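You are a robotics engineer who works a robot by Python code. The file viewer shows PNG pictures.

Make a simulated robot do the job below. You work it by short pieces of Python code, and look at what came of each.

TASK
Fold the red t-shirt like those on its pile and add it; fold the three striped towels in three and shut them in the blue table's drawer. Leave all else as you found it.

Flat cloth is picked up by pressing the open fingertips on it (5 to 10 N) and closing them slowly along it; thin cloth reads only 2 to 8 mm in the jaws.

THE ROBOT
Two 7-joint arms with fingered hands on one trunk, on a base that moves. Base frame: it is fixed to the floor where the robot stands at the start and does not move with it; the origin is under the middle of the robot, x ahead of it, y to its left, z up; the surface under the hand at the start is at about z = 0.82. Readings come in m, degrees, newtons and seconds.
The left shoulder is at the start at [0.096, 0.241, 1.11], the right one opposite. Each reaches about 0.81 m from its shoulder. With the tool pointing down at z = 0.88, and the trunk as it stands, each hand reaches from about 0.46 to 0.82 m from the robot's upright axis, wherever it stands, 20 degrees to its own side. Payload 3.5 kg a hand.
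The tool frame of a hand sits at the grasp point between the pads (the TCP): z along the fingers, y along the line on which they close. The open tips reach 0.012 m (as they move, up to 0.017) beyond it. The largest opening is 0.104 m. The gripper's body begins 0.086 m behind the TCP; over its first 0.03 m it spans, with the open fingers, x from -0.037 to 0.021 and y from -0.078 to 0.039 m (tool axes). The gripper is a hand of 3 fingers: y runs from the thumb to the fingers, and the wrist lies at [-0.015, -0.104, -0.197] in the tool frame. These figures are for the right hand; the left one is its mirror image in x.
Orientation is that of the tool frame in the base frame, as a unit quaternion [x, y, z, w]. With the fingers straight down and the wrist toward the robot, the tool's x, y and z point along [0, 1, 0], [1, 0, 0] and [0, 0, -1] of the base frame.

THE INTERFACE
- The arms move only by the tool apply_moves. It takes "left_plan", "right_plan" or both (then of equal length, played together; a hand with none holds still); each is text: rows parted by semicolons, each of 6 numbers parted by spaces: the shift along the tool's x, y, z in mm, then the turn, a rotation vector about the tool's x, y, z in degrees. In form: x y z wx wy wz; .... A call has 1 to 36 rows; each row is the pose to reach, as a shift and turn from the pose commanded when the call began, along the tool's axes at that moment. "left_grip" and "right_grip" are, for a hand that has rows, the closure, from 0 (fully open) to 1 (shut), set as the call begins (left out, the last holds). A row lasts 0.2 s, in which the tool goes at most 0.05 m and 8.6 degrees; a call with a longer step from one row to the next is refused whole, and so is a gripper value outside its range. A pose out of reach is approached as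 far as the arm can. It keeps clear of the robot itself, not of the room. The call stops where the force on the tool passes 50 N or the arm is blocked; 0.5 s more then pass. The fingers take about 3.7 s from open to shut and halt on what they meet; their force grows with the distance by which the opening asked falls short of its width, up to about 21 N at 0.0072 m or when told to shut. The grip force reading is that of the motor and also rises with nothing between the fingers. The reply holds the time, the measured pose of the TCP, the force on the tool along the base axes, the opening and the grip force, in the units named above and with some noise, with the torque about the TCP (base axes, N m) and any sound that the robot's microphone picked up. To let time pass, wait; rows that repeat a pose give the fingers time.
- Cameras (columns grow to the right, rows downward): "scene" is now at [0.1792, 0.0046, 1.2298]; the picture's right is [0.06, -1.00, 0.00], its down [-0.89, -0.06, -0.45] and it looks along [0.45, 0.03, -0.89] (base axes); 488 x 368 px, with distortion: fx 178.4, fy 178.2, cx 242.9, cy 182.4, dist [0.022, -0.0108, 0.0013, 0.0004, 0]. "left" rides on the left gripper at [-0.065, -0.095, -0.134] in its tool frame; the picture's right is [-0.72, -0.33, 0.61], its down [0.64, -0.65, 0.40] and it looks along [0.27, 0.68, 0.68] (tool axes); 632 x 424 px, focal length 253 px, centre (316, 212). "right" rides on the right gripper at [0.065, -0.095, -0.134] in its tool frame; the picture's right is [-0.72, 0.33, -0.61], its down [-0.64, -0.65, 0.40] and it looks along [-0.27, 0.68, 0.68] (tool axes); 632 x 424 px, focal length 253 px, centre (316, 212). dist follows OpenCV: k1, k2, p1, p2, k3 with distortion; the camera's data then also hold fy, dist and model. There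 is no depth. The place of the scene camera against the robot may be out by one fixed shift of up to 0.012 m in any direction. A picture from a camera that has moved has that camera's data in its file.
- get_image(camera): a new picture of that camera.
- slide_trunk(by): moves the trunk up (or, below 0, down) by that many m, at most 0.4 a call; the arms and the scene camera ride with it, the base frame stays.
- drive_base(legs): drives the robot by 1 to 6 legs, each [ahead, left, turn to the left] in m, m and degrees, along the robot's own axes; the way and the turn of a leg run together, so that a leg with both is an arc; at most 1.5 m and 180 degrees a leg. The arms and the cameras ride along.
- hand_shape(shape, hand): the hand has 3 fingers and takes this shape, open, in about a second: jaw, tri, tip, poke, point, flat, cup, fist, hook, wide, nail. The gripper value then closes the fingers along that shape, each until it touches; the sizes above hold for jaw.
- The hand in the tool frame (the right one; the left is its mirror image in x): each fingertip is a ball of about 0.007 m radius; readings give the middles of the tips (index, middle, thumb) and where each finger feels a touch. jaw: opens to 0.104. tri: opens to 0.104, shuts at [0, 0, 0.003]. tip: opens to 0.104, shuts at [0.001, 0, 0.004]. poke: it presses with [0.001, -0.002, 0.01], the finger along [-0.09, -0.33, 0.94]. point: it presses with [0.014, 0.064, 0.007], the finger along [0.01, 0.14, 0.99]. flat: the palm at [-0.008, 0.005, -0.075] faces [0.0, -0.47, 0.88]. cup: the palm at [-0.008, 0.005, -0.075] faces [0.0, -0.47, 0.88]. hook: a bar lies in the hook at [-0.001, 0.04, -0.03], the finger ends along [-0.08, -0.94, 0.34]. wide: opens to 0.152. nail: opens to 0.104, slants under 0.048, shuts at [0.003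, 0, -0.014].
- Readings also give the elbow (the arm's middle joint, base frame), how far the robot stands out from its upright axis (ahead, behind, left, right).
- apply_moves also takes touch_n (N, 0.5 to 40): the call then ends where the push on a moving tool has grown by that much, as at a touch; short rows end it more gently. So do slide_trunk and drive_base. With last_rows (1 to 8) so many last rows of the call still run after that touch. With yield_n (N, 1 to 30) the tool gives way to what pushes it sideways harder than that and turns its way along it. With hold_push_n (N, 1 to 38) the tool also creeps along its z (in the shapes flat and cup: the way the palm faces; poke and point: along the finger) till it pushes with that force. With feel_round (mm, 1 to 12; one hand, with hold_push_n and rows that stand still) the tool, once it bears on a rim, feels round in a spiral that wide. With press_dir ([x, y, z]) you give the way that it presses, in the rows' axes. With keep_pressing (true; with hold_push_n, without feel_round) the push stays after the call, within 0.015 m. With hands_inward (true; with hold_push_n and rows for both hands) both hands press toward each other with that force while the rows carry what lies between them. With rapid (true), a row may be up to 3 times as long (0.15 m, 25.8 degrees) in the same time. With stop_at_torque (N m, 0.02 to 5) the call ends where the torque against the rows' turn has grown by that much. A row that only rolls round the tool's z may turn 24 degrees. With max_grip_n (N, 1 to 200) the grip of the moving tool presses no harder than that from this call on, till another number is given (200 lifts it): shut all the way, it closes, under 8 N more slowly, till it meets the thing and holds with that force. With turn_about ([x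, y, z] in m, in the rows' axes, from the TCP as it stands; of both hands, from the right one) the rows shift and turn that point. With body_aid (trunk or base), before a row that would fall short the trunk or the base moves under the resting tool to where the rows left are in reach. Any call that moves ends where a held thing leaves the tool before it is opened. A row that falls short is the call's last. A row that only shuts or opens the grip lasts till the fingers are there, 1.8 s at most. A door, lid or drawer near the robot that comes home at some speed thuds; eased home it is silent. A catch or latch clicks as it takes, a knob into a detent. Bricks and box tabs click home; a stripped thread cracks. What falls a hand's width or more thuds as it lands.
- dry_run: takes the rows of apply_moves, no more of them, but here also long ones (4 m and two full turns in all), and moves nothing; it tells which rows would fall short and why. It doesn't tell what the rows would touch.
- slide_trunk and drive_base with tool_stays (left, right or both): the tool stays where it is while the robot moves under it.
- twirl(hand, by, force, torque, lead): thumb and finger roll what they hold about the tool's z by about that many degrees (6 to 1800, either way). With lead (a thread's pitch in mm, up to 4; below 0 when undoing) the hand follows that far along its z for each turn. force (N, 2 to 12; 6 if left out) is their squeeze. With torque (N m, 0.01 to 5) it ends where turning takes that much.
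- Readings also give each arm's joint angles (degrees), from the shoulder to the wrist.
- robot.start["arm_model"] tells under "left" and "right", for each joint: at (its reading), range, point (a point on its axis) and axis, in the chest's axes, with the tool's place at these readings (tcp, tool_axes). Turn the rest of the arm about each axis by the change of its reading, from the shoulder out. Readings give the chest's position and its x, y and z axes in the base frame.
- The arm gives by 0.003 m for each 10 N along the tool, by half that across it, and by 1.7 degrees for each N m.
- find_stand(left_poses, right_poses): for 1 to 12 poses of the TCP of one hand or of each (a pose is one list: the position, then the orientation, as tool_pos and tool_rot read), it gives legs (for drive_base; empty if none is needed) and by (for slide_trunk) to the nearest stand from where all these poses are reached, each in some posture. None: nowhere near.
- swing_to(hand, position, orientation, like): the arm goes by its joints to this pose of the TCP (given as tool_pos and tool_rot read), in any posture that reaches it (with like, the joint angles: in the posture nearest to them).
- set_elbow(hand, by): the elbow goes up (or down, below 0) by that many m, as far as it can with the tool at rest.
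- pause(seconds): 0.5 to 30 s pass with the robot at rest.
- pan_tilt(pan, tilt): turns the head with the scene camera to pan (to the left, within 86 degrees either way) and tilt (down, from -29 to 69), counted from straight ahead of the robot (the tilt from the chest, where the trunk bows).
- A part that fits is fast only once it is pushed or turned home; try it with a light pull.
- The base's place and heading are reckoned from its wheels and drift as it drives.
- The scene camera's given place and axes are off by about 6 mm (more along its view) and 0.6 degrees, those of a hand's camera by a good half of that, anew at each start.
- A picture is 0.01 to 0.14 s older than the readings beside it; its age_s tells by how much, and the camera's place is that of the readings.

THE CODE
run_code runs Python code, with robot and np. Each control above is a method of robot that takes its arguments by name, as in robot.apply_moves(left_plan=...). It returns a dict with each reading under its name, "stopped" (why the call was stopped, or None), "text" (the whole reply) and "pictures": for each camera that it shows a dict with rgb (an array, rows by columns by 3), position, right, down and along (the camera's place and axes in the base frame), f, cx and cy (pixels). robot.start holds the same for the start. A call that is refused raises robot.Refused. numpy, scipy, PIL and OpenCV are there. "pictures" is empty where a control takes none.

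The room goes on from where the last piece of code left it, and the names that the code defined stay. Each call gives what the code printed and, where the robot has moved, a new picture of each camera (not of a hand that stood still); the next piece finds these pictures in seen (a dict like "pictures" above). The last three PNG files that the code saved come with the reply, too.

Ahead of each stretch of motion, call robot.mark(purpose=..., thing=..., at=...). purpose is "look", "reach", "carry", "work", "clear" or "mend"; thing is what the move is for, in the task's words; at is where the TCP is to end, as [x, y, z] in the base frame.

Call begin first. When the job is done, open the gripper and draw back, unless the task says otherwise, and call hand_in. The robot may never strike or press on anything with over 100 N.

Request:
begin()

```text
The code runs in /workdir/runs/start0.
time: 0.0
left_tool_pos: [0.5241, 0.2166, 0.8472]
left_tool_rot: [0.707, 0.708, -0.001, -0.001]
left_wrist_force: [0.0, 0.0, 0.0]
left_moment: [0.0, 0.0, 0.0]
left_width: 0.1037
left_grip_force: 0.0
left_shape: jaw
left_fingertips: [[-0.0051, 0.058, 0.0024], [0.0107, 0.059, 0.0034], [0.0, -0.0584, 0.0025]]
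left_joint angles: [45.2, 37.8, -32.2, 122.3, 28.9, -95.6, 43.4]
left_elbow: [0.251, 0.413, 0.916]
right_tool_pos: [0.5315, -0.1977, 0.9146]
right_tool_rot: [0.707, 0.707, 0.0, 0.0]
right_wrist_force: [0.0, 0.0, 0.0]
right_moment: [0.0, 0.0, 0.0]
right_width: 0.1037
right_grip_force: 0.1
right_shape: jaw
right_fingertips: [[0.0063, 0.0574, 0.0029], [-0.0106, 0.059, 0.0045], [0.0002, -0.0589, 0.0023]]
right_joint angles: [73.0, 46.4, -54.3, 122.0, -134.3, 94.4, -120.6]
right_elbow: [0.3, -0.443, 1.015]
trunk travel left (down, up): [-0.208, 0.546]
robot x, y, heading: [-0.0007, 0.0016, -0.1]
stands out: [0.61, 0.24, 0.49, 0.52]
chest position: [0.0765, 0.0, 1.1144]
chest axes: [[0.9772, 0.0, -0.2124], [0.0, 1.0, 0.0], [0.2124, 0.0, 0.9772]]
head pan, tilt: [3.7, 63.3]
at 0 s; pictures: scene, right, left
```

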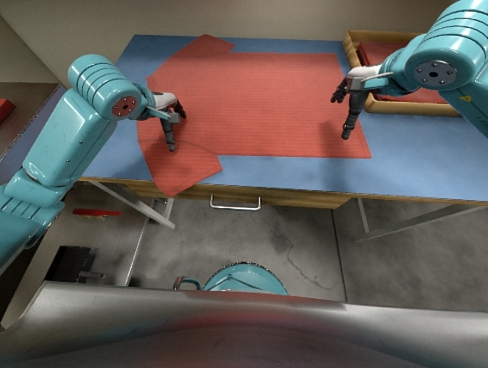

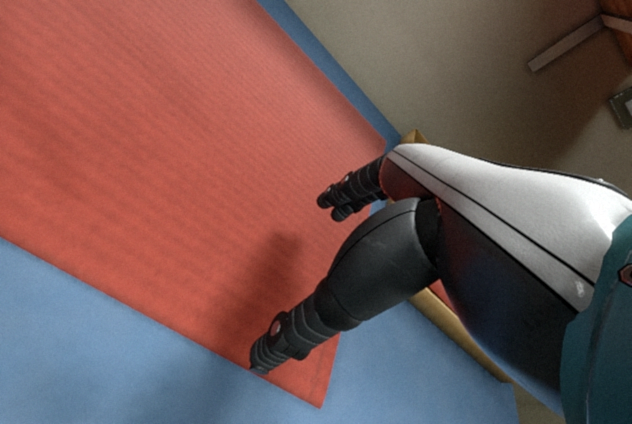

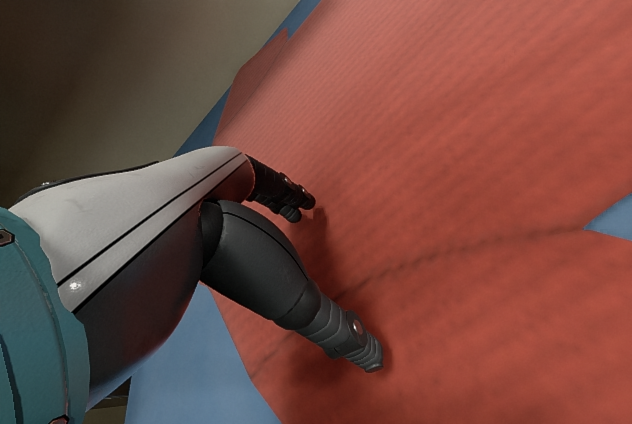

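```python
import numpy as np, cv2, json
from PIL import Image
s=robot.start
print(s.keys())
for k,v in s.items():
    if k not in('pictures','text'): print(k,v)
for c,p in s['pictures'].items():
    print(c,{k:(v if k!='rgb' else v.shape) for k,v in p.items()})
def up(p,name,k=3,crop=None):
    im=p['rgb']
    if crop: im=im[crop[1]:crop[3],crop[0]:crop[2]]
    Image.fromarray(cv2.resize(np.asarray(im),None,fx=k,fy=k,interpolation=cv2.INTER_CUBIC)).save(name)
up(s['pictures']['scene'],'s0.png')
```

```text
dict_keys(['stopped', 'text', 'time', 'left_tool_pos', 'left_tool_rot', 'left_wrist_force', 'left_moment', 'left_width', 'left_grip_force', 'left_shape', 'left_fingertips', 'left_joint angles', 'left_elbow', 'right_tool_pos', 'right_tool_rot', 'right_wrist_force', 'right_moment', 'right_width', 'right_grip_force', 'right_shape', 'right_fingertips', 'right_joint angles', 'right_elbow', 'trunk travel left (down, up)', 'robot x, y, heading', 'stands out', 'chest position', 'chest axes', 'head pan, tilt', 'pictures', 'arm_model'])
stopped None
time 0.0
left_tool_pos [0.5241, 0.2166, 0.8472]
left_tool_rot [0.707, 0.708, -0.001, -0.001]
left_wrist_force [0.0, 0.0, 0.0]
left_moment [0.0, 0.0, 0.0]
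left_width 0.1037
left_grip_force 0.0
left_shape jaw
left_fingertips [[-0.0051, 0.058, 0.0024], [0.0107, 0.059, 0.0034], [0.0, -0.0584, 0.0025]]
left_joint angles [45.2, 37.8, -32.2, 122.3, 28.9, -95.6, 43.4]
left_elbow [0.251, 0.413, 0.916]
right_tool_pos [0.5315, -0.1977, 0.9146]
right_tool_rot [0.707, 0.707, 0.0, 0.0]
right_wrist_force [0.0, 0.0, 0.0]
right_moment [0.0, 0.0, 0.0]
right_width 0.1037
right_grip_force 0.1
right_shape jaw
right_fingertips [[0.0063, 0.0574, 0.0029], [-0.0106, 0.059, 0.0045], [0.0002, -0.0589, 0.0023]]
right_joint angles [73.0, 46.4, -54.3, 122.0, -134.3, 94.4, -120.6]
right_elbow [0.3, -0.443, 1.015]
trunk travel left (down, up) [-0.208, 0.546]
robot x, y, heading [-0.0007, 0.0016, -0.1]
stands out [0.61, 0.24, 0.49, 0.52]
chest position [0.0765, 0.0, 1.1144]
chest axes [[0.9772, 0.0, -0.2124], [0.0, 1.0, 0.0], [0.2124, 0.0, 0.9772]]
head pan, tilt [3.7, 63.3]
arm_model {'left': {'at': [45.24, 37.81, -32.21, 122.28, 28.89, -95.62, 43.38], 'range': [[-66.0, 170.0], [-23.0, 147.0], [-147.0, 147.0], [2.0, 144.0], [-164.0, 164.0], [-115.0, 115.0], [-172.0, 172.0]], 'point': [[0.02, 0.1735, 0.0], [0.02, 0.2405, 0.0], [0.0708, 0.296, -0.0503], [0.213, 0.4133, -0.1571], [0.275, 0.3609, -0.1106], [0.3507, 0.2315, 0.005], [0.3923, 0.2315, -0.031]], 'axis': [[0.0, -1.0, 0.0], [0.7042, 0.0, 0.71], [-0.5609, -0.6131, 0.5563], [-0.0071, -0.6684, -0.7437], [-0.4003, 0.6835, -0.6104], [-0.449, -0.727, -0.5195], [-0.7558, -0.0012, 0.6548]], 'slides': [False, False, False, False, False, False, False], 'tcp': [0.4942, 0.2166, -0.166], 'tool_axes': [[-0.0011, 1.0, 0.0006], [0.9778, 0.0009, 0.2095], [0.2095, 0.0008, -0.9778]]}, 'right': {'at': [72.97, 46.36, -54.31, 121.98, -134.34, 94.43, -120.58], 'range': [[-66.0, 170.0], [-23.0, 147.0], [-147.0, 147.0], [2.0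, 144.0], [-164.0, 164.0], [-115.0, 115.0], [-172.0, 172.0]], 'point': [[0.02, -0.1735, 0.0], [0.02, -0.2405, 0.0], [0.0797, -0.306, -0.0183], [0.2401, -0.4427, -0.0499], [0.2916, -0.3753, -0.0102], [0.3431, -0.2127, 0.072], [0.3848, -0.2127, 0.0361]], 'axis': [[0.0, -1.0, 0.0], [-0.2928, 0.0, -0.9562], [0.6599, -0.7237, -0.2021], [-0.1659, -0.4026, 0.9002], [0.2722, 0.8587, 0.4342], [-0.5619, 0.5082, -0.6527], [0.7578, -0.0001, -0.6525]], 'slides': [False, False, False, False, False, False, False], 'tcp': [0.4871, -0.1977, -0.0986], 'tool_axes': [[-0.0003, 1.0, -0.0005], [0.9772, 0.0004, 0.2125], [0.2125, -0.0004, -0.9772]]}}
scene {'position': array([0.1792, 0.0046, 1.2298]), 'right': array([ 0.0645, -0.9979,  0.    ]), 'down': array([-0.8913, -0.0576, -0.4497]), 'along': array([ 0.4488,  0.029 , -0.8932]), 'f': 178.4, 'cx': 242.9, 'cy': 182.4, 'fy': 178.2, 'dist': array([ 0.022 , -0.0108,  0.0013,  0.0004,  0.    ]), 'model': 'radial', 'age_s': 0.123, 'rgb': (368, 488, 3)}
right {'position': array([ 0.436 , -0.1327,  1.0486]), 'right': array([ 0.3272, -0.7178,  0.6146]), 'down': array([-0.6533, -0.6418, -0.4018]), 'along': array([ 0.6827, -0.27  , -0.6789]), 'f': 252.6, 'cx': 316.0, 'cy': 212.0, 'age_s': 0.134, 'rgb': (424, 632, 3)}
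left {'position': array([0.4306, 0.1507, 0.9825]), 'right': array([-0.3283, -0.72  , -0.6115]), 'down': array([-0.6548,  0.64  , -0.402 ]), 'along': array([ 0.6807,  0.2684, -0.6816]), 'f': 252.6, 'cx': 316.0, 'cy': 212.0, 'age_s': 0.106, 'rgb': (424, 632, 3)}
at 0 s; pictures: s0.png
```

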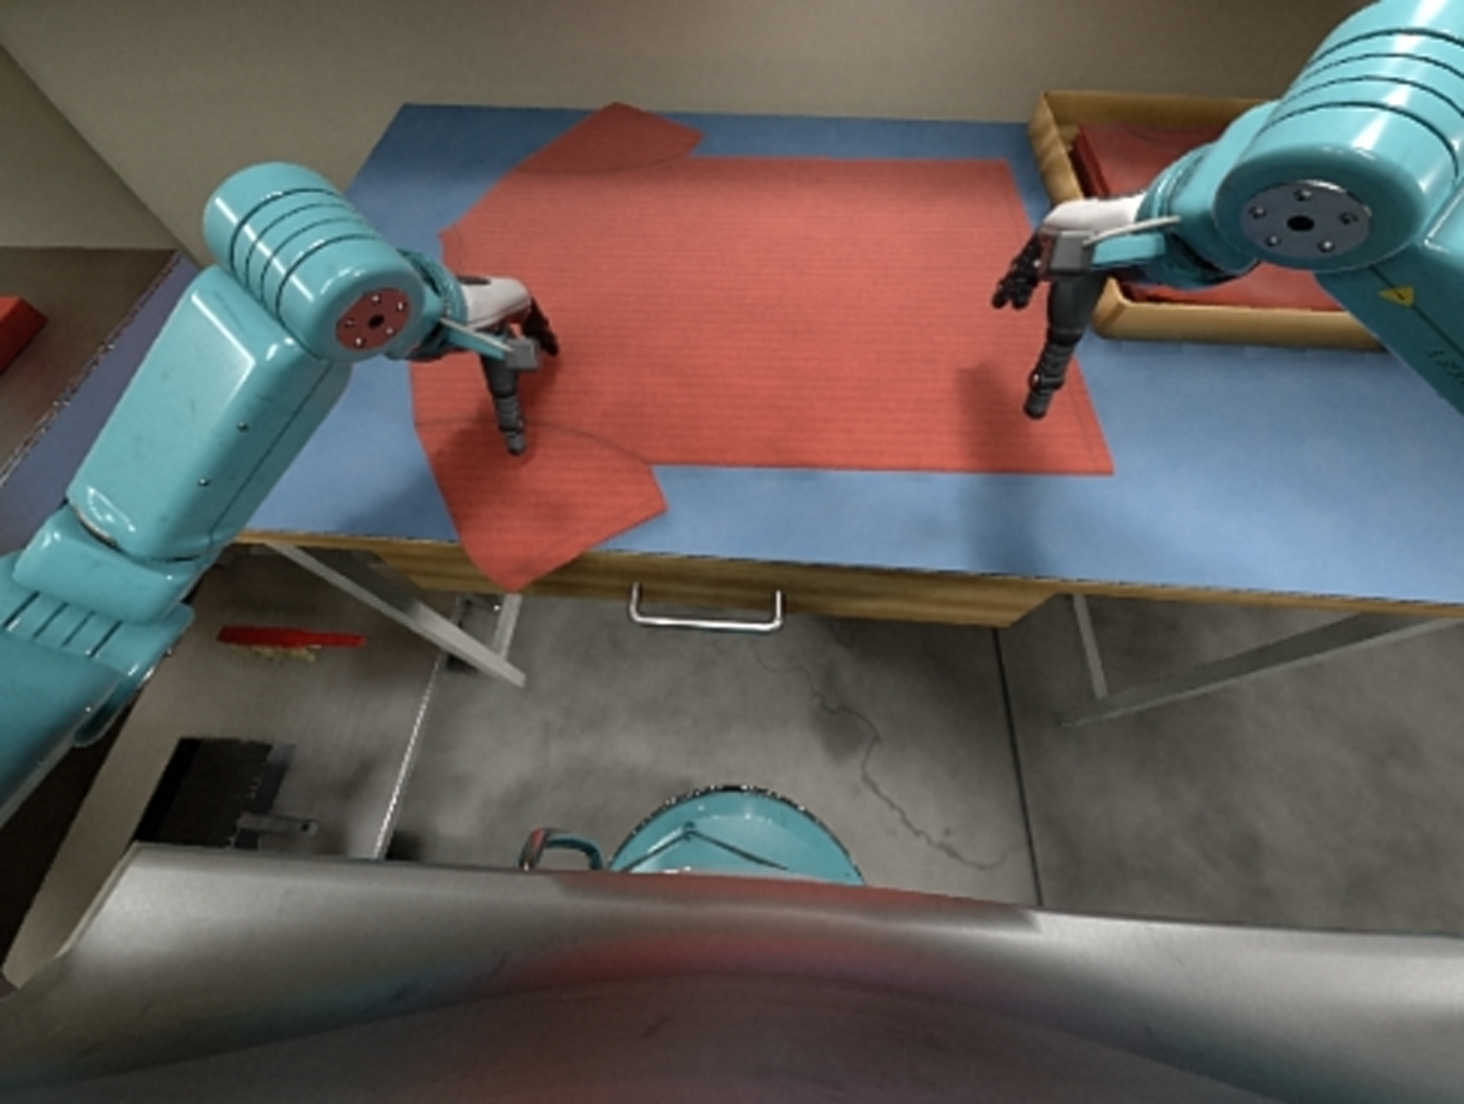

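```python
def ray(p,u,v):
    if 'dist' in p:
        K=np.array([[p['f'],0,p['cx']],[0,p.get('fy',p['f']),p['cy']],[0,0,1]])
        x,y=cv2.undistortPoints(np.array([[[u,v]]],float),K,np.array(p['dist']))[0,0]
    else:
        x=(u-p['cx'])/p['f'];y=(v-p['cy'])/p['f']
    d=np.array(p['along'])+x*np.array(p['right'])+y*np.array(p['down'])
    return np.array(p['position']),d/np.linalg.norm(d)
def hit(p,u,v,z=0.82):
    o,d=ray(p,u,v); return o+d*(z-o[2])/d[2]
def proj(p,P):
    P=np.asarray(P,float)-p['position']
    c=np.array([P@p['right'],P@p['down'],P@p['along']])
    if 'dist' in p:
        K=np.array([[p['f'],0,p['cx']],[0,p.get('fy',p['f']),p['cy']],[0,0,1]])
        return cv2.projectPoints(c[None],np.zeros(3),np.zeros(3),K,np.array(p['dist']))[0][0,0]
    return np.array([p['cx']+p['f']*c[0]/c[2],p['cy']+p['f']*c[1]/c[2]])
def tri(obs):
    A=np.zeros((3,3));b=np.zeros(3)
    for p,u,v in obs:
        o,d=ray(p,u,v);M=np.eye(3)-np.outer(d,d);A+=M;b+=M@o
    X=np.linalg.solve(A,b)
    return X,[np.round(proj(p,X)-[u,v],1) for p,u,v in obs]
P0=s['pictures']
np.set_printoptions(precision=4,suppress=True)
for n,(u,v) in dict(hemN=(1113,473),hemF=(1006,160),pitN=(652,464),pitF=(689,155),slN1=(667,510),slN2=(513,590),slF1=(703,134),slF2=(617,101),shN=(417,425),neckF=(441,233),tFL=(404,103),tN1=(243,531),tN2=(1460,605)).items():
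    print(n,hit(P0['scene'],(u+.5)/3-.5,(v+.5)/3-.5))
robot.mark(purpose='look',thing='pile of t-shirts and striped towels',at=[0.5315,-0.1977,0.9146])
r=robot.pan_tilt(pan=-45,tilt=35)
print(r['text'])
a=robot.get_image(camera='scene'); print(a.keys())
L1=a['pictures']['scene']; up(L1,'a.png')
```

```text
hemN [ 0.485  -0.3267  0.82  ]
hemF [ 0.9885 -0.312   0.82  ]
pitN [0.4681 0.0957 0.82  ]
pitF [0.9748 0.1111 0.82  ]
slN1 [0.4195 0.076  0.82  ]
slN2 [0.3353 0.1933 0.82  ]
slF1 [1.0273 0.0968 0.82  ]
slF2 [1.1066 0.2299 0.82  ]
shN [0.4988 0.3273 0.82  ]
neckF [0.7887 0.3933 0.82  ]
tFL [1.0809 0.5385 0.82  ]
tN1 [0.3752 0.4384 0.82  ]
tN2 [ 0.3729 -0.5759  0.82  ]
time: 1.6
left_tool_pos: [0.5241, 0.2166, 0.8472]
left_tool_rot: [0.707, 0.708, -0.001, -0.001]
left_wrist_force: [0.0, 0.1, 0.0]
left_moment: [-0.02, 0.01, -0.01]
left_width: 0.1037
left_grip_force: 0.2
left_shape: jaw
left_fingertips: [[-0.0051, 0.058, 0.0024], [0.0107, 0.059, 0.0034], [0.0, -0.0584, 0.0025]]
left_joint angles: [45.2, 37.8, -32.2, 122.3, 28.9, -95.6, 43.4]
left_elbow: [0.251, 0.413, 0.916]
right_tool_pos: [0.5315, -0.1977, 0.9146]
right_tool_rot: [0.707, 0.707, 0.0, 0.0]
right_wrist_force: [0.3, -0.2, 0.1]
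right_moment: [0.03, 0.04, 0.02]
right_width: 0.1037
right_grip_force: 0.1
right_shape: jaw
right_fingertips: [[0.0063, 0.0574, 0.0029], [-0.0106, 0.059, 0.0045], [0.0002, -0.0589, 0.0023]]
right_joint angles: [73.0, 46.4, -54.3, 122.0, -134.3, 94.4, -120.6]
right_elbow: [0.3, -0.443, 1.015]
trunk travel left (down, up): [-0.208, 0.546]
robot x, y, heading: [-0.0007, 0.0016, -0.1]
stands out: [0.61, 0.24, 0.49, 0.52]
chest position: [0.0765, 0.0, 1.1144]
chest axes: [[0.9772, 0.0, -0.2124], [0.0, 1.0, 0.0], [0.2124, 0.0, 0.9772]]
head pan, tilt: [-45.0, 35.0]
dict_keys(['stopped', 'text', 'taken', 'pictures'])
at 2 s; pictures: scene, a.png
```

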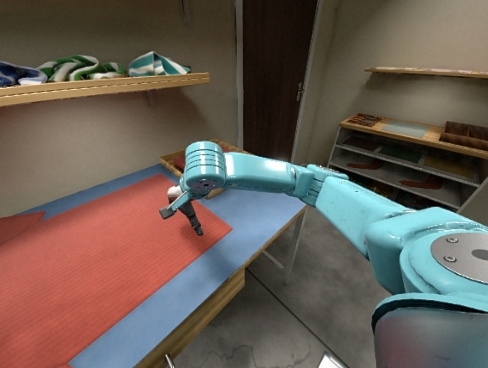

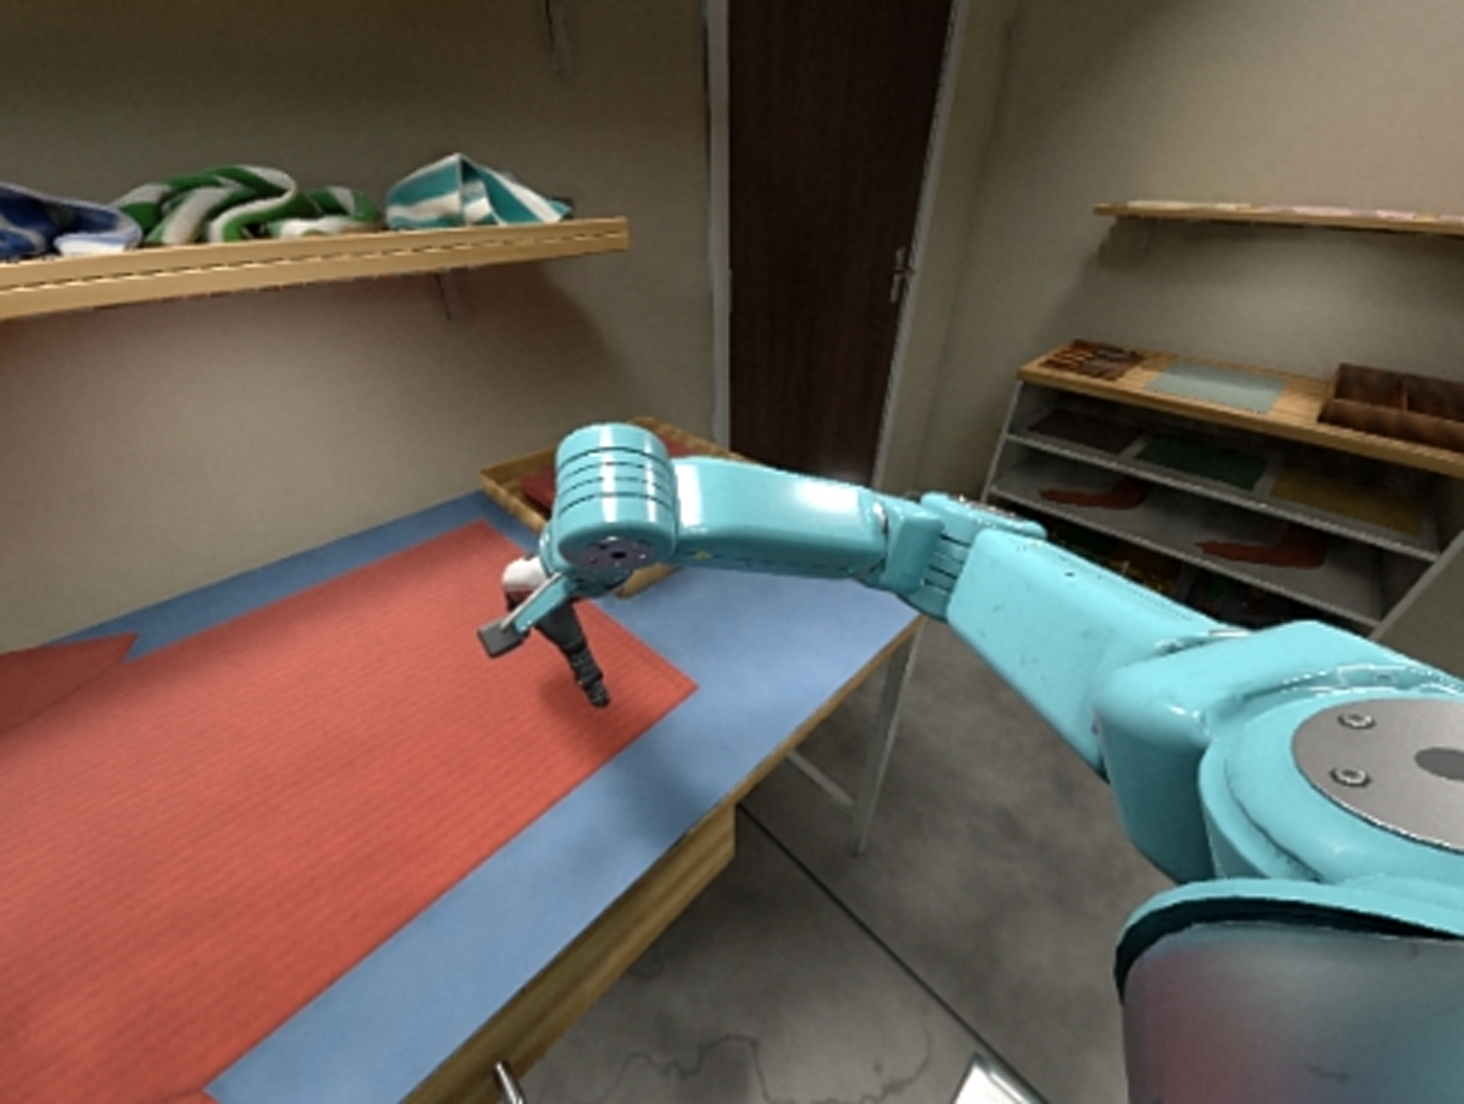

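```python
r=robot.pan_tilt(pan=0,tilt=20)
L2=robot.get_image(camera='scene')['pictures']['scene']; up(L2,'a.png')
r=robot.pan_tilt(pan=60,tilt=25)
L3=robot.get_image(camera='scene')['pictures']['scene']; up(L3,'b.png')
```

```text
at 5 s; pictures: scene, a.png, b.png
```

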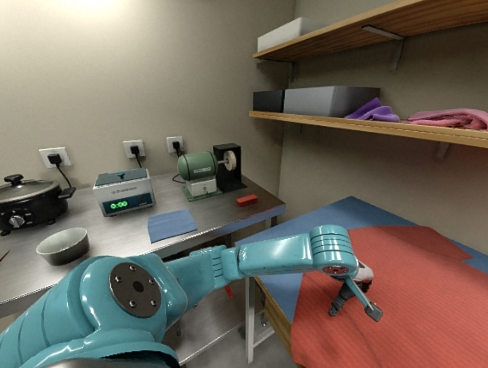

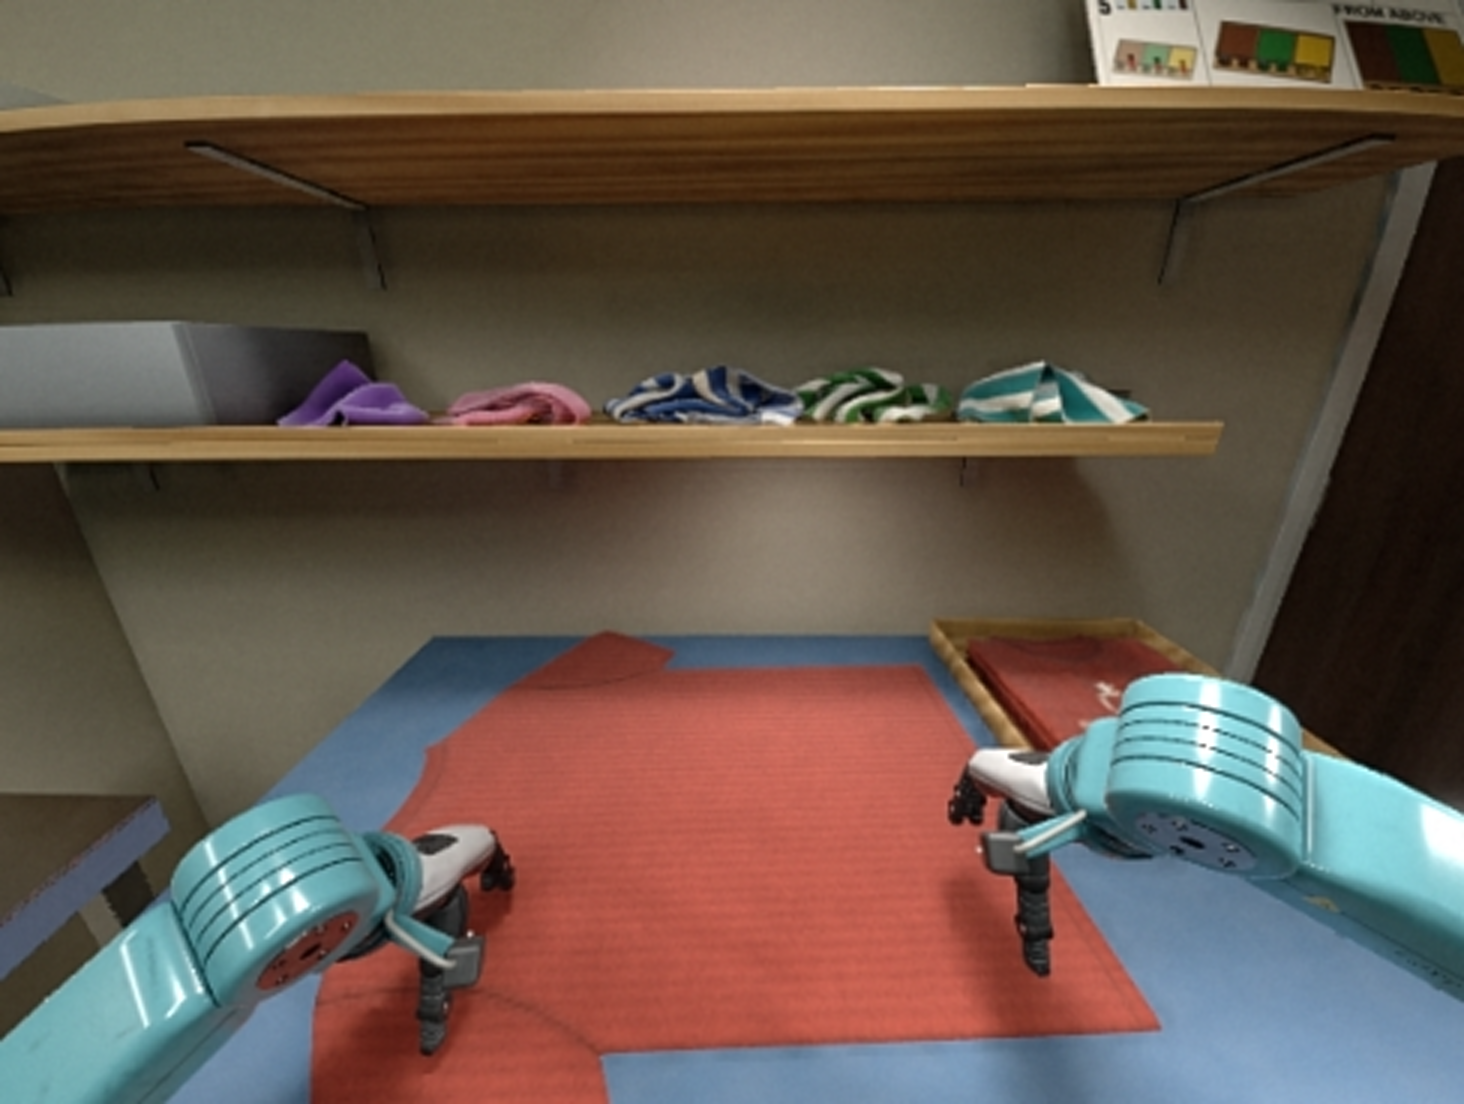

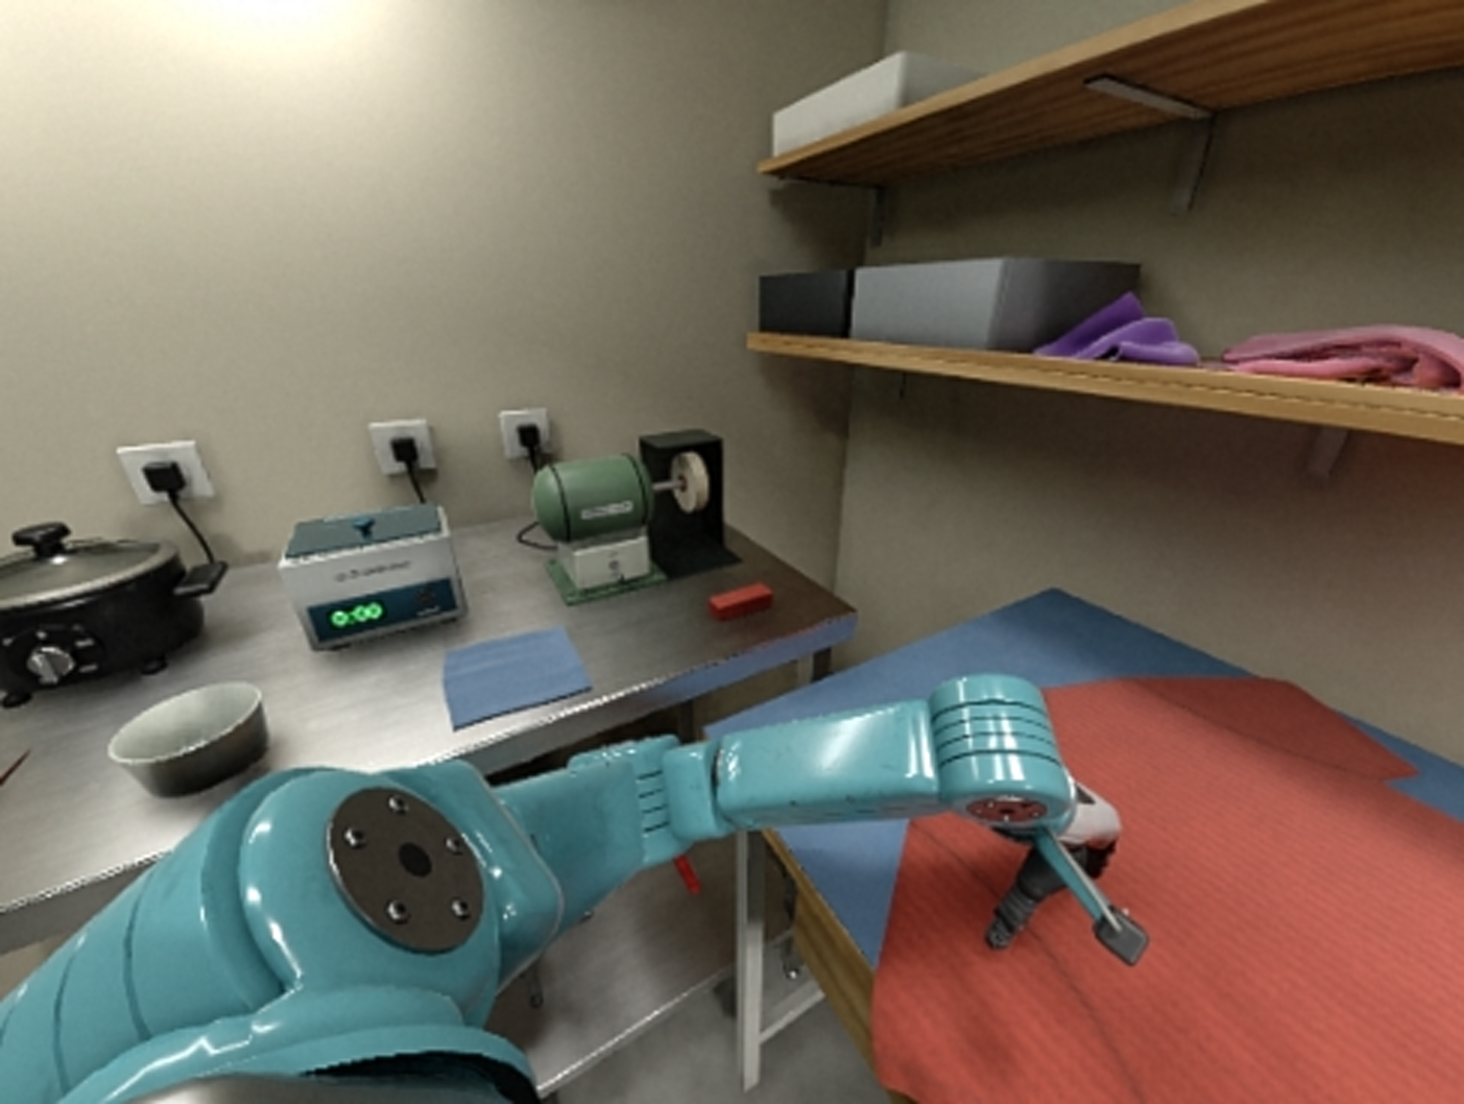

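```python
robot.mark(purpose='look',thing='pile of t-shirts',at=[0.5315,-0.1977,1.19])
r=robot.pan_tilt(pan=-15,tilt=45)
r=robot.slide_trunk(by=0.28)
print(r['text'])
L4=robot.get_image(camera='scene')['pictures']['scene']; up(L4,'a.png')
print({k:v for k,v in L4.items() if k!='rgb'})
```

```text
time: 10.6
left_tool_pos: [0.5237, 0.2165, 1.1257]
left_tool_rot: [0.707, 0.707, -0.002, -0.002]
left_wrist_force: [0.0, 0.0, 0.0]
left_moment: [-0.01, 0.0, 0.0]
left_width: 0.1037
left_grip_force: 0.0
left_shape: jaw
left_fingertips: [[-0.0051, 0.058, 0.0024], [0.0107, 0.059, 0.0034], [0.0, -0.0584, 0.0025]]
left_joint angles: [38.6, 27.7, -28.2, 105.5, 24.4, -91.8, 31.8]
left_elbow: [0.215, 0.369, 1.192]
right_tool_pos: [0.5314, -0.1976, 1.1929]
right_tool_rot: [0.707, 0.707, 0.0, 0.0]
right_wrist_force: [-0.2, 0.7, -1.4]
right_moment: [-0.07, -0.11, -0.05]
right_width: 0.1037
right_grip_force: 0.1
right_shape: jaw
right_fingertips: [[0.0063, 0.0574, 0.0029], [-0.0106, 0.059, 0.0045], [0.0002, -0.0589, 0.0023]]
right_joint angles: [75.5, 44.0, -69.8, 105.2, -130.1, 81.3, -122.5]
right_elbow: [0.259, -0.431, 1.339]
trunk travel left (down, up): [-0.488, 0.266]
robot x, y, heading: [-0.0007, 0.0016, -0.1]
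stands out: [0.61, 0.24, 0.44, 0.5]
chest position: [0.0095, 0.0, 1.395]
chest axes: [[0.9997, 0.0, -0.0259], [0.0, 1.0, 0.0], [0.0259, 0.0, 0.9997]]
head pan, tilt: [-14.9, 45.0]
{'position': array([ 0.113 , -0.0242,  1.5411]), 'right': array([-0.2575, -0.9663,  0.    ]), 'down': array([-0.6832,  0.182 , -0.7072]), 'along': array([ 0.6834, -0.1821, -0.707 ]), 'f': 178.4, 'cx': 242.9, 'cy': 182.4, 'fy': 178.2, 'dist': array([ 0.022 , -0.0108,  0.0013,  0.0004,  0.    ]), 'model': 'radial', 'age_s': 0.141}
at 11 s; pictures: scene, right, left, a.png
```

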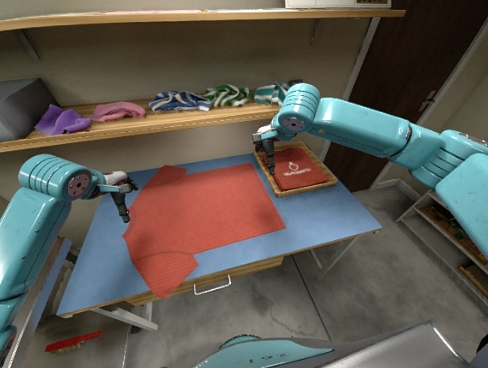

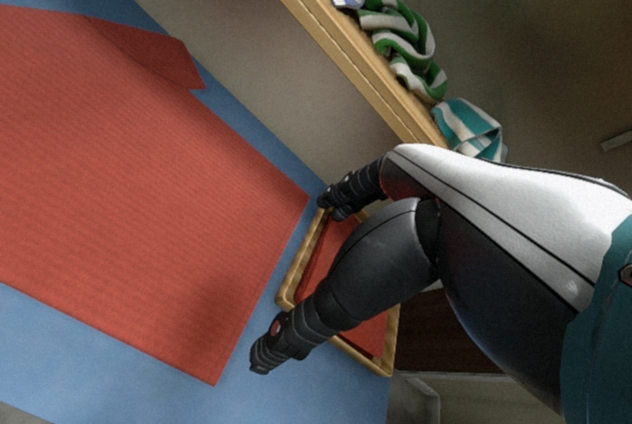

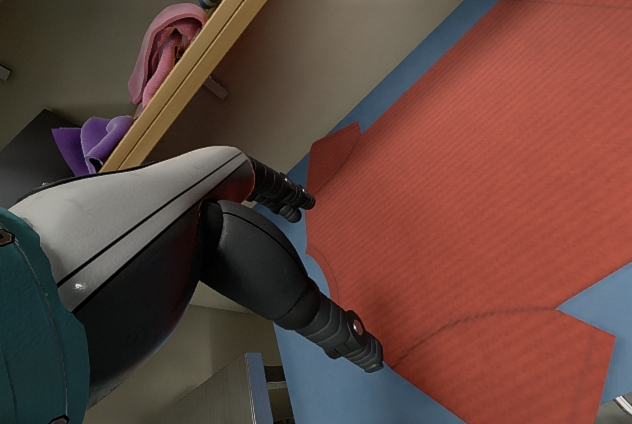

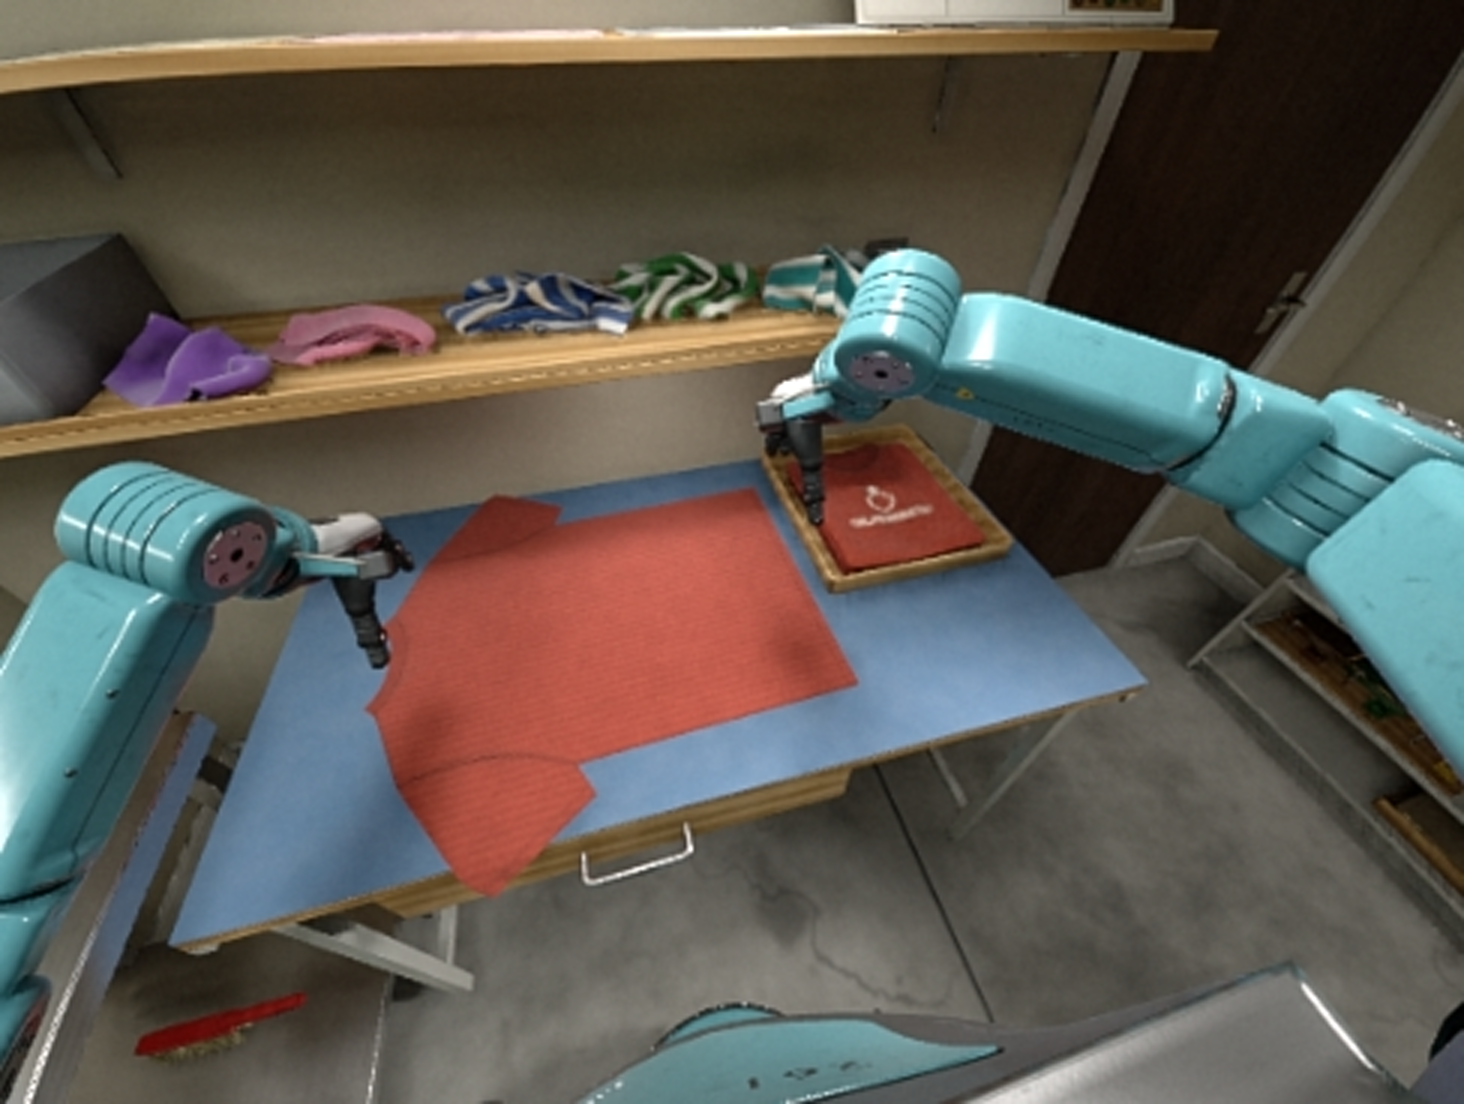

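```python
def grab(cam='scene',n=4):
    ps=[robot.get_image(camera=cam)['pictures'][cam] for i in range(n)]
    p=dict(ps[-1]); p['rgb']=np.mean([q['rgb'].astype(float) for q in ps],0).round().astype(np.uint8)
    return p
def projN(p,P):
    P=np.asarray(P,float)-p['position']
    c=np.stack([P@p['right'],P@p['down'],P@p['along']],-1)
    z=np.where(c[...,2]>1e-3,c[...,2],np.nan)
    x=c[...,0]/z;y=c[...,1]/z
    if 'dist' in p:
        k1,k2,p1,p2,k3=p['dist'];r2=x*x+y*y
        r2=np.where(r2<4.5,r2,np.nan)
        f=1+k1*r2+k2*r2*r2+k3*r2**3
        x,y=x*f+2*p1*x*y+p2*(r2+2*x*x),y*f+p1*(r2+2*y*y)+2*p2*x*y
    return np.nan_to_num(p['cx']+p['f']*x,nan=-9),np.nan_to_num(p['cy']+p.get('fy',p['f'])*y,nan=-9)
def top(p,name=None,xr=(0.28,1.16),yr=(-0.85,0.65),z=0.82,res=0.001,grid=0.1,pts=None,gain=1.0):
    xs=np.arange(xr[1],xr[0],-res);ys=np.arange(yr[1],yr[0],-res)
    Y,X=np.meshgrid(ys,xs)
    u,v=projN(p,np.stack([X,Y,np.full_like(X,z)],-1))
    im=cv2.remap(np.asarray(p['rgb']),u.astype(np.float32),v.astype(np.float32),cv2.INTER_CUBIC)
    if gain!=1: im=np.clip(im*float(gain),0,255).astype(np.uint8)
    raw=im.copy()
    if grid:
        ov=im.copy()
        for x in np.arange(np.ceil(xr[0]/grid)*grid,xr[1],grid):
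            r_=int(round((xr[1]-x)/res));cv2.line(ov,(0,r_),(im.shape[1],r_),(255,255,255),1)
        for y in np.arange(np.ceil(yr[0]/grid)*grid,yr[1],grid):
            c_=int(round((yr[1]-y)/res));cv2.line(ov,(c_,0),(c_,im.shape[0]),(255,255,255),1)
        im=cv2.addWeighted(ov,0.3,im,0.7,0)
        for x in np.arange(np.ceil(xr[0]/grid)*grid,xr[1],grid):
            r_=int(round((xr[1]-x)/res));cv2.putText(im,'%.2f'%x,(2,r_-2),0,0.45,(255,255,0),1)
        for y in np.arange(np.ceil(yr[0]/grid)*grid,yr[1],grid):
            c_=int(round((yr[1]-y)/res));cv2.putText(im,'%.2f'%y,(c_+2,12),0,0.45,(255,255,0),1)
    if pts is not None:
        for q in pts: cv2.circle(im,(int((yr[1]-q[1])/res),int((xr[1]-q[0])/res)),4,(0,255,0),1)
    if name: Image.fromarray(im).save(name)
    return raw
L4=grab(n=8)
top(L4,'a.png')
top(P0['scene'],'b.png')
up(L4,'c.png',k=10,crop=(240,130,350,205))
```

```text
at 11 s; pictures: a.png, b.png, c.png
```

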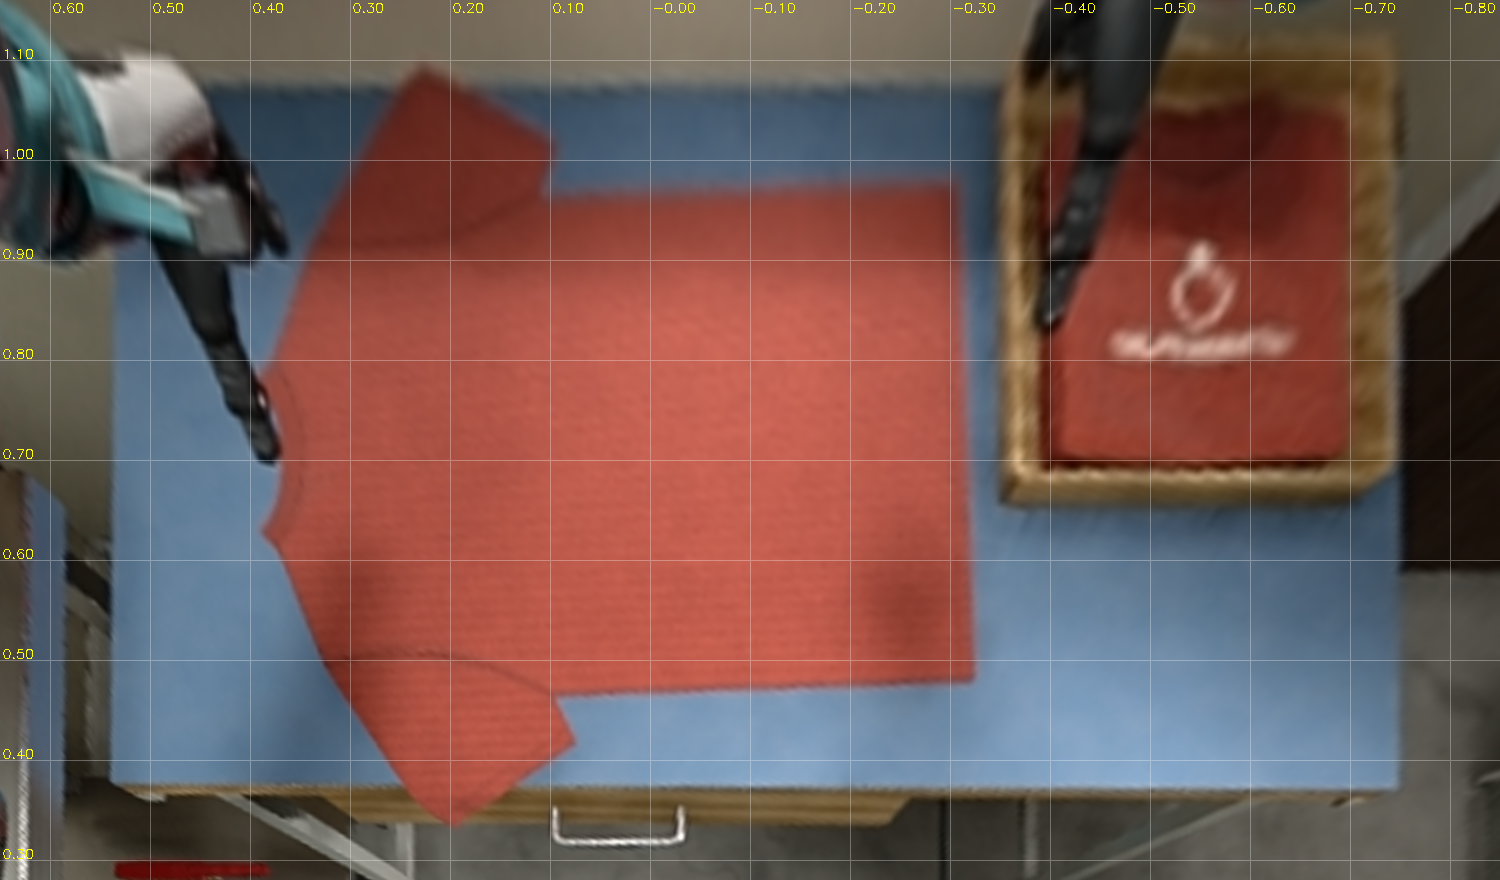

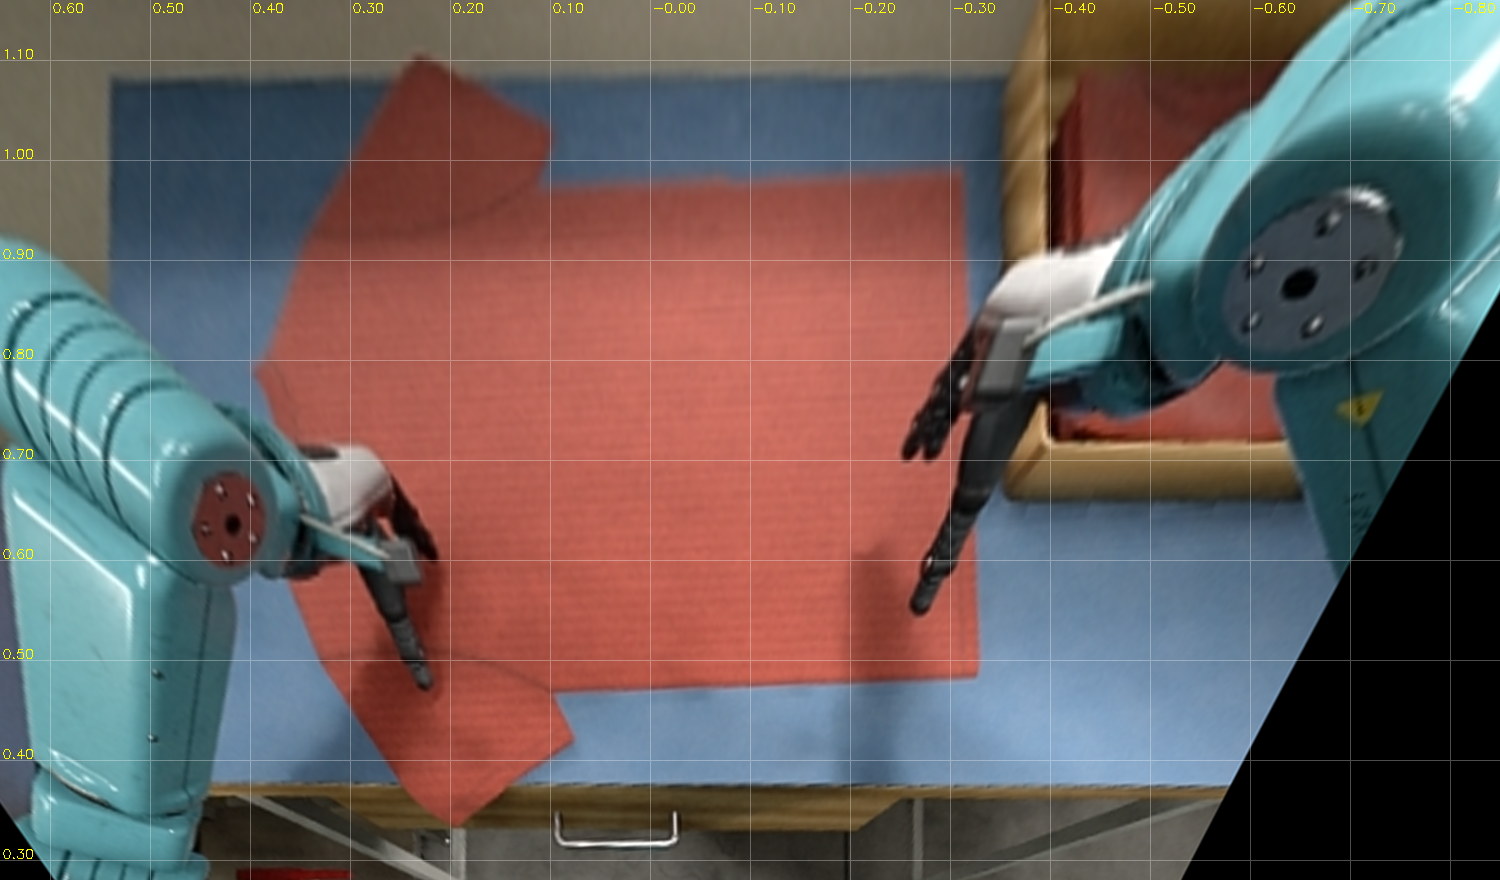

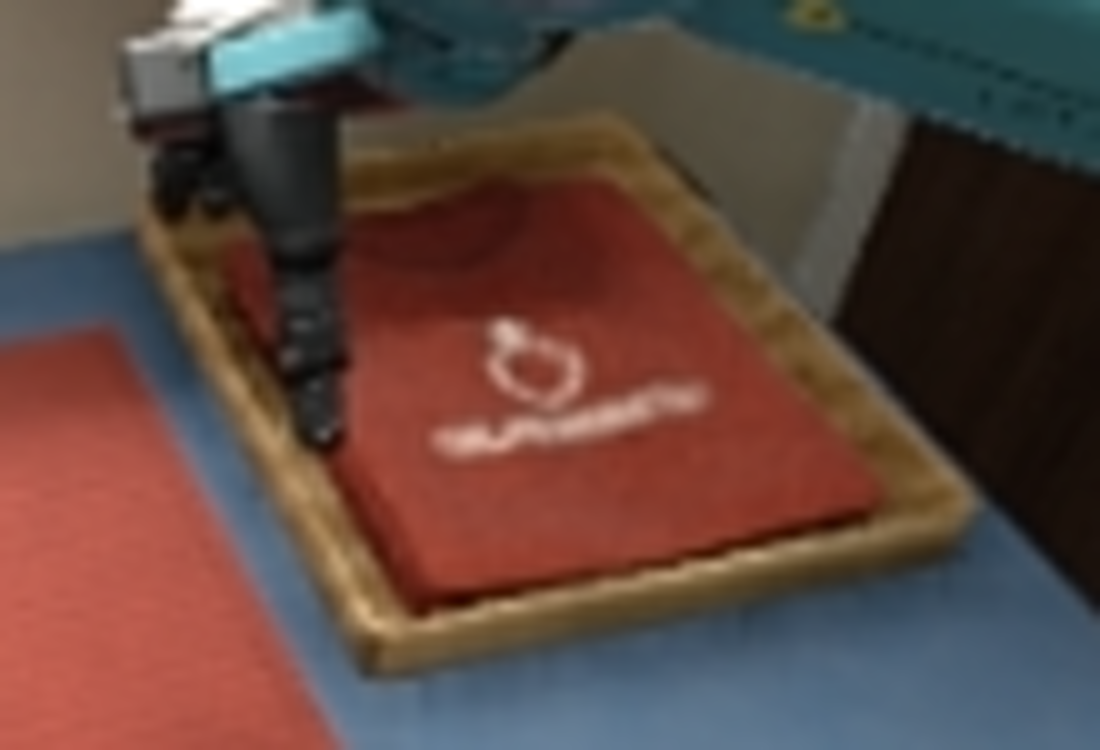

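```python
import time
def U(u,v,k=3,o=(0,0)): return ((u+.5)/k-.5+o[0],(v+.5)/k-.5+o[1])
S0=P0['scene']
print('handleL',tri([(S0,*U(636,620)),(L4,*U(588,883))]))
print('handleR',tri([(S0,*U(779,626)),(L4,*U(690,852))]))
print('hemN',tri([(S0,*U(1113,473)),(L4,*U(858,683)),(L2,*U(1161,1028)),(L1,*U(698,686))]))
print('hemF',tri([(S0,*U(1006,160)),(L4,*U(756,489)),(L2,*U(921,665)),(L1,*U(484,519))]))
print('trayFL',tri([(S0,*U(1044,92)),(L2,*U(932,620)),(L1,*U(480,470)),(L4,*U(135,200,10,(240,130)))]))
print('trayNL',tri([(S0,*U(1106,308)),(L4,*U(372,640,10,(240,130)))]))
print('pileNL',tri([(S0,*U(1160,298)),(L4,*U(432,592,10,(240,130)))]))
print('pileFL',tri([(S0,*U(1080,125)),(L2,*U(968,640)),(L4,*U(228,245,10,(240,130)))]))
print('pileFR',tri([(L2,*U(1135,637)),(L4,*U(607,178,10,(240,130)))]))
print('purple tip',tri([(L2,*U(346,360)),(L4,*U(153,313)),(L3,*U(1131,293))]))
print('teal tip',tri([(L2,*U(1044,362)),(L4,*U(826,245)),(L1,*U(459,153))]))
print('shelf right end',tri([(L2,*U(1221,423)),(L1,*U(626,217))]))
print('upper shelf right end',hit(L4,*U(1216,32),z=1.55))
for z in (1.19,1.2,1.21):
    print(z,hit(L4,*U(400,385),z=z),hit(L4,*U(800,333),z=z))
print(hit(L2,*U(700,425),z=1.2),hit(L2,*U(700,457),z=1.17))
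up(L2,'a.png',k=7,crop=(190,105,400,160))
up(L4,'b.png',k=8,crop=(135,70,310,130))
```

```text
handleL (array([0.339 , 0.1031, 0.7505]), [array([-0.,  0.]), array([ 0., -0.])])
handleR (array([ 0.334 , -0.0296,  0.7724]), [array([0.1, 0.1]), array([-0.1, -0.1])])
hemN (array([ 0.4737, -0.3176,  0.8319]), [array([0.4, 0.8]), array([-0.2,  0.1]), array([-0.7, -0.4]), array([-0.1, -0.6])])
hemF (array([ 0.9535, -0.3029,  0.835 ]), [array([0.9, 0.8]), array([-0.4, -0.2]), array([-0.1,  0.4]), array([-0.5, -0.5])])
trayFL (array([ 1.0219, -0.3379,  0.8806]), [array([0.2, 0.4]), array([-0.3,  0.1]), array([-0.9, -0.2]), array([0.6, 0. ])])
trayNL (array([ 0.6574, -0.3445,  0.8549]), [array([1.2, 1. ]), array([-0.8, -0.4])])
pileNL (array([ 0.6647, -0.3851,  0.8677]), [array([-0.5, -0.5]), array([0.3, 0.2])])
pileFL (array([ 0.9811, -0.383 ,  0.8661]), [array([0.6, 0. ]), array([-0.3,  0.1]), array([-0.1, -0.1])])
pileFR (array([ 0.969 , -0.6384,  0.8797]), [array([0., 0.]), array([-0., -0.])])
purple tip (array([0.8924, 0.4524, 1.2951]), [array([-0.4, -0.6]), array([ 0.4, -0.1]), array([-0.3,  0.6])])
teal tip (array([ 0.9423, -0.3967,  1.2906]), [array([-0.8, -0.1]), array([0.3, 0.3]), array([ 0.4, -0.1])])
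shelf right end (array([ 0.7916, -0.511 ,  1.2309]), [array([-0.3,  0.4]), array([ 0.1, -0.4])])
upper shelf right end [-0.2813  0.4137  1.55  ]
1.19 [0.8612 0.2285 1.19  ] [ 0.8802 -0.3411  1.19  ]
1.2 [0.8398 0.2213 1.2   ] [ 0.8584 -0.3321  1.2   ]
1.21 [0.8185 0.2141 1.21  ] [ 0.8365 -0.3231  1.21  ]
[1.0416 0.0439 1.2   ] [0.9404 0.0393 1.17  ]
at 11 s; pictures: a.png, b.png
```

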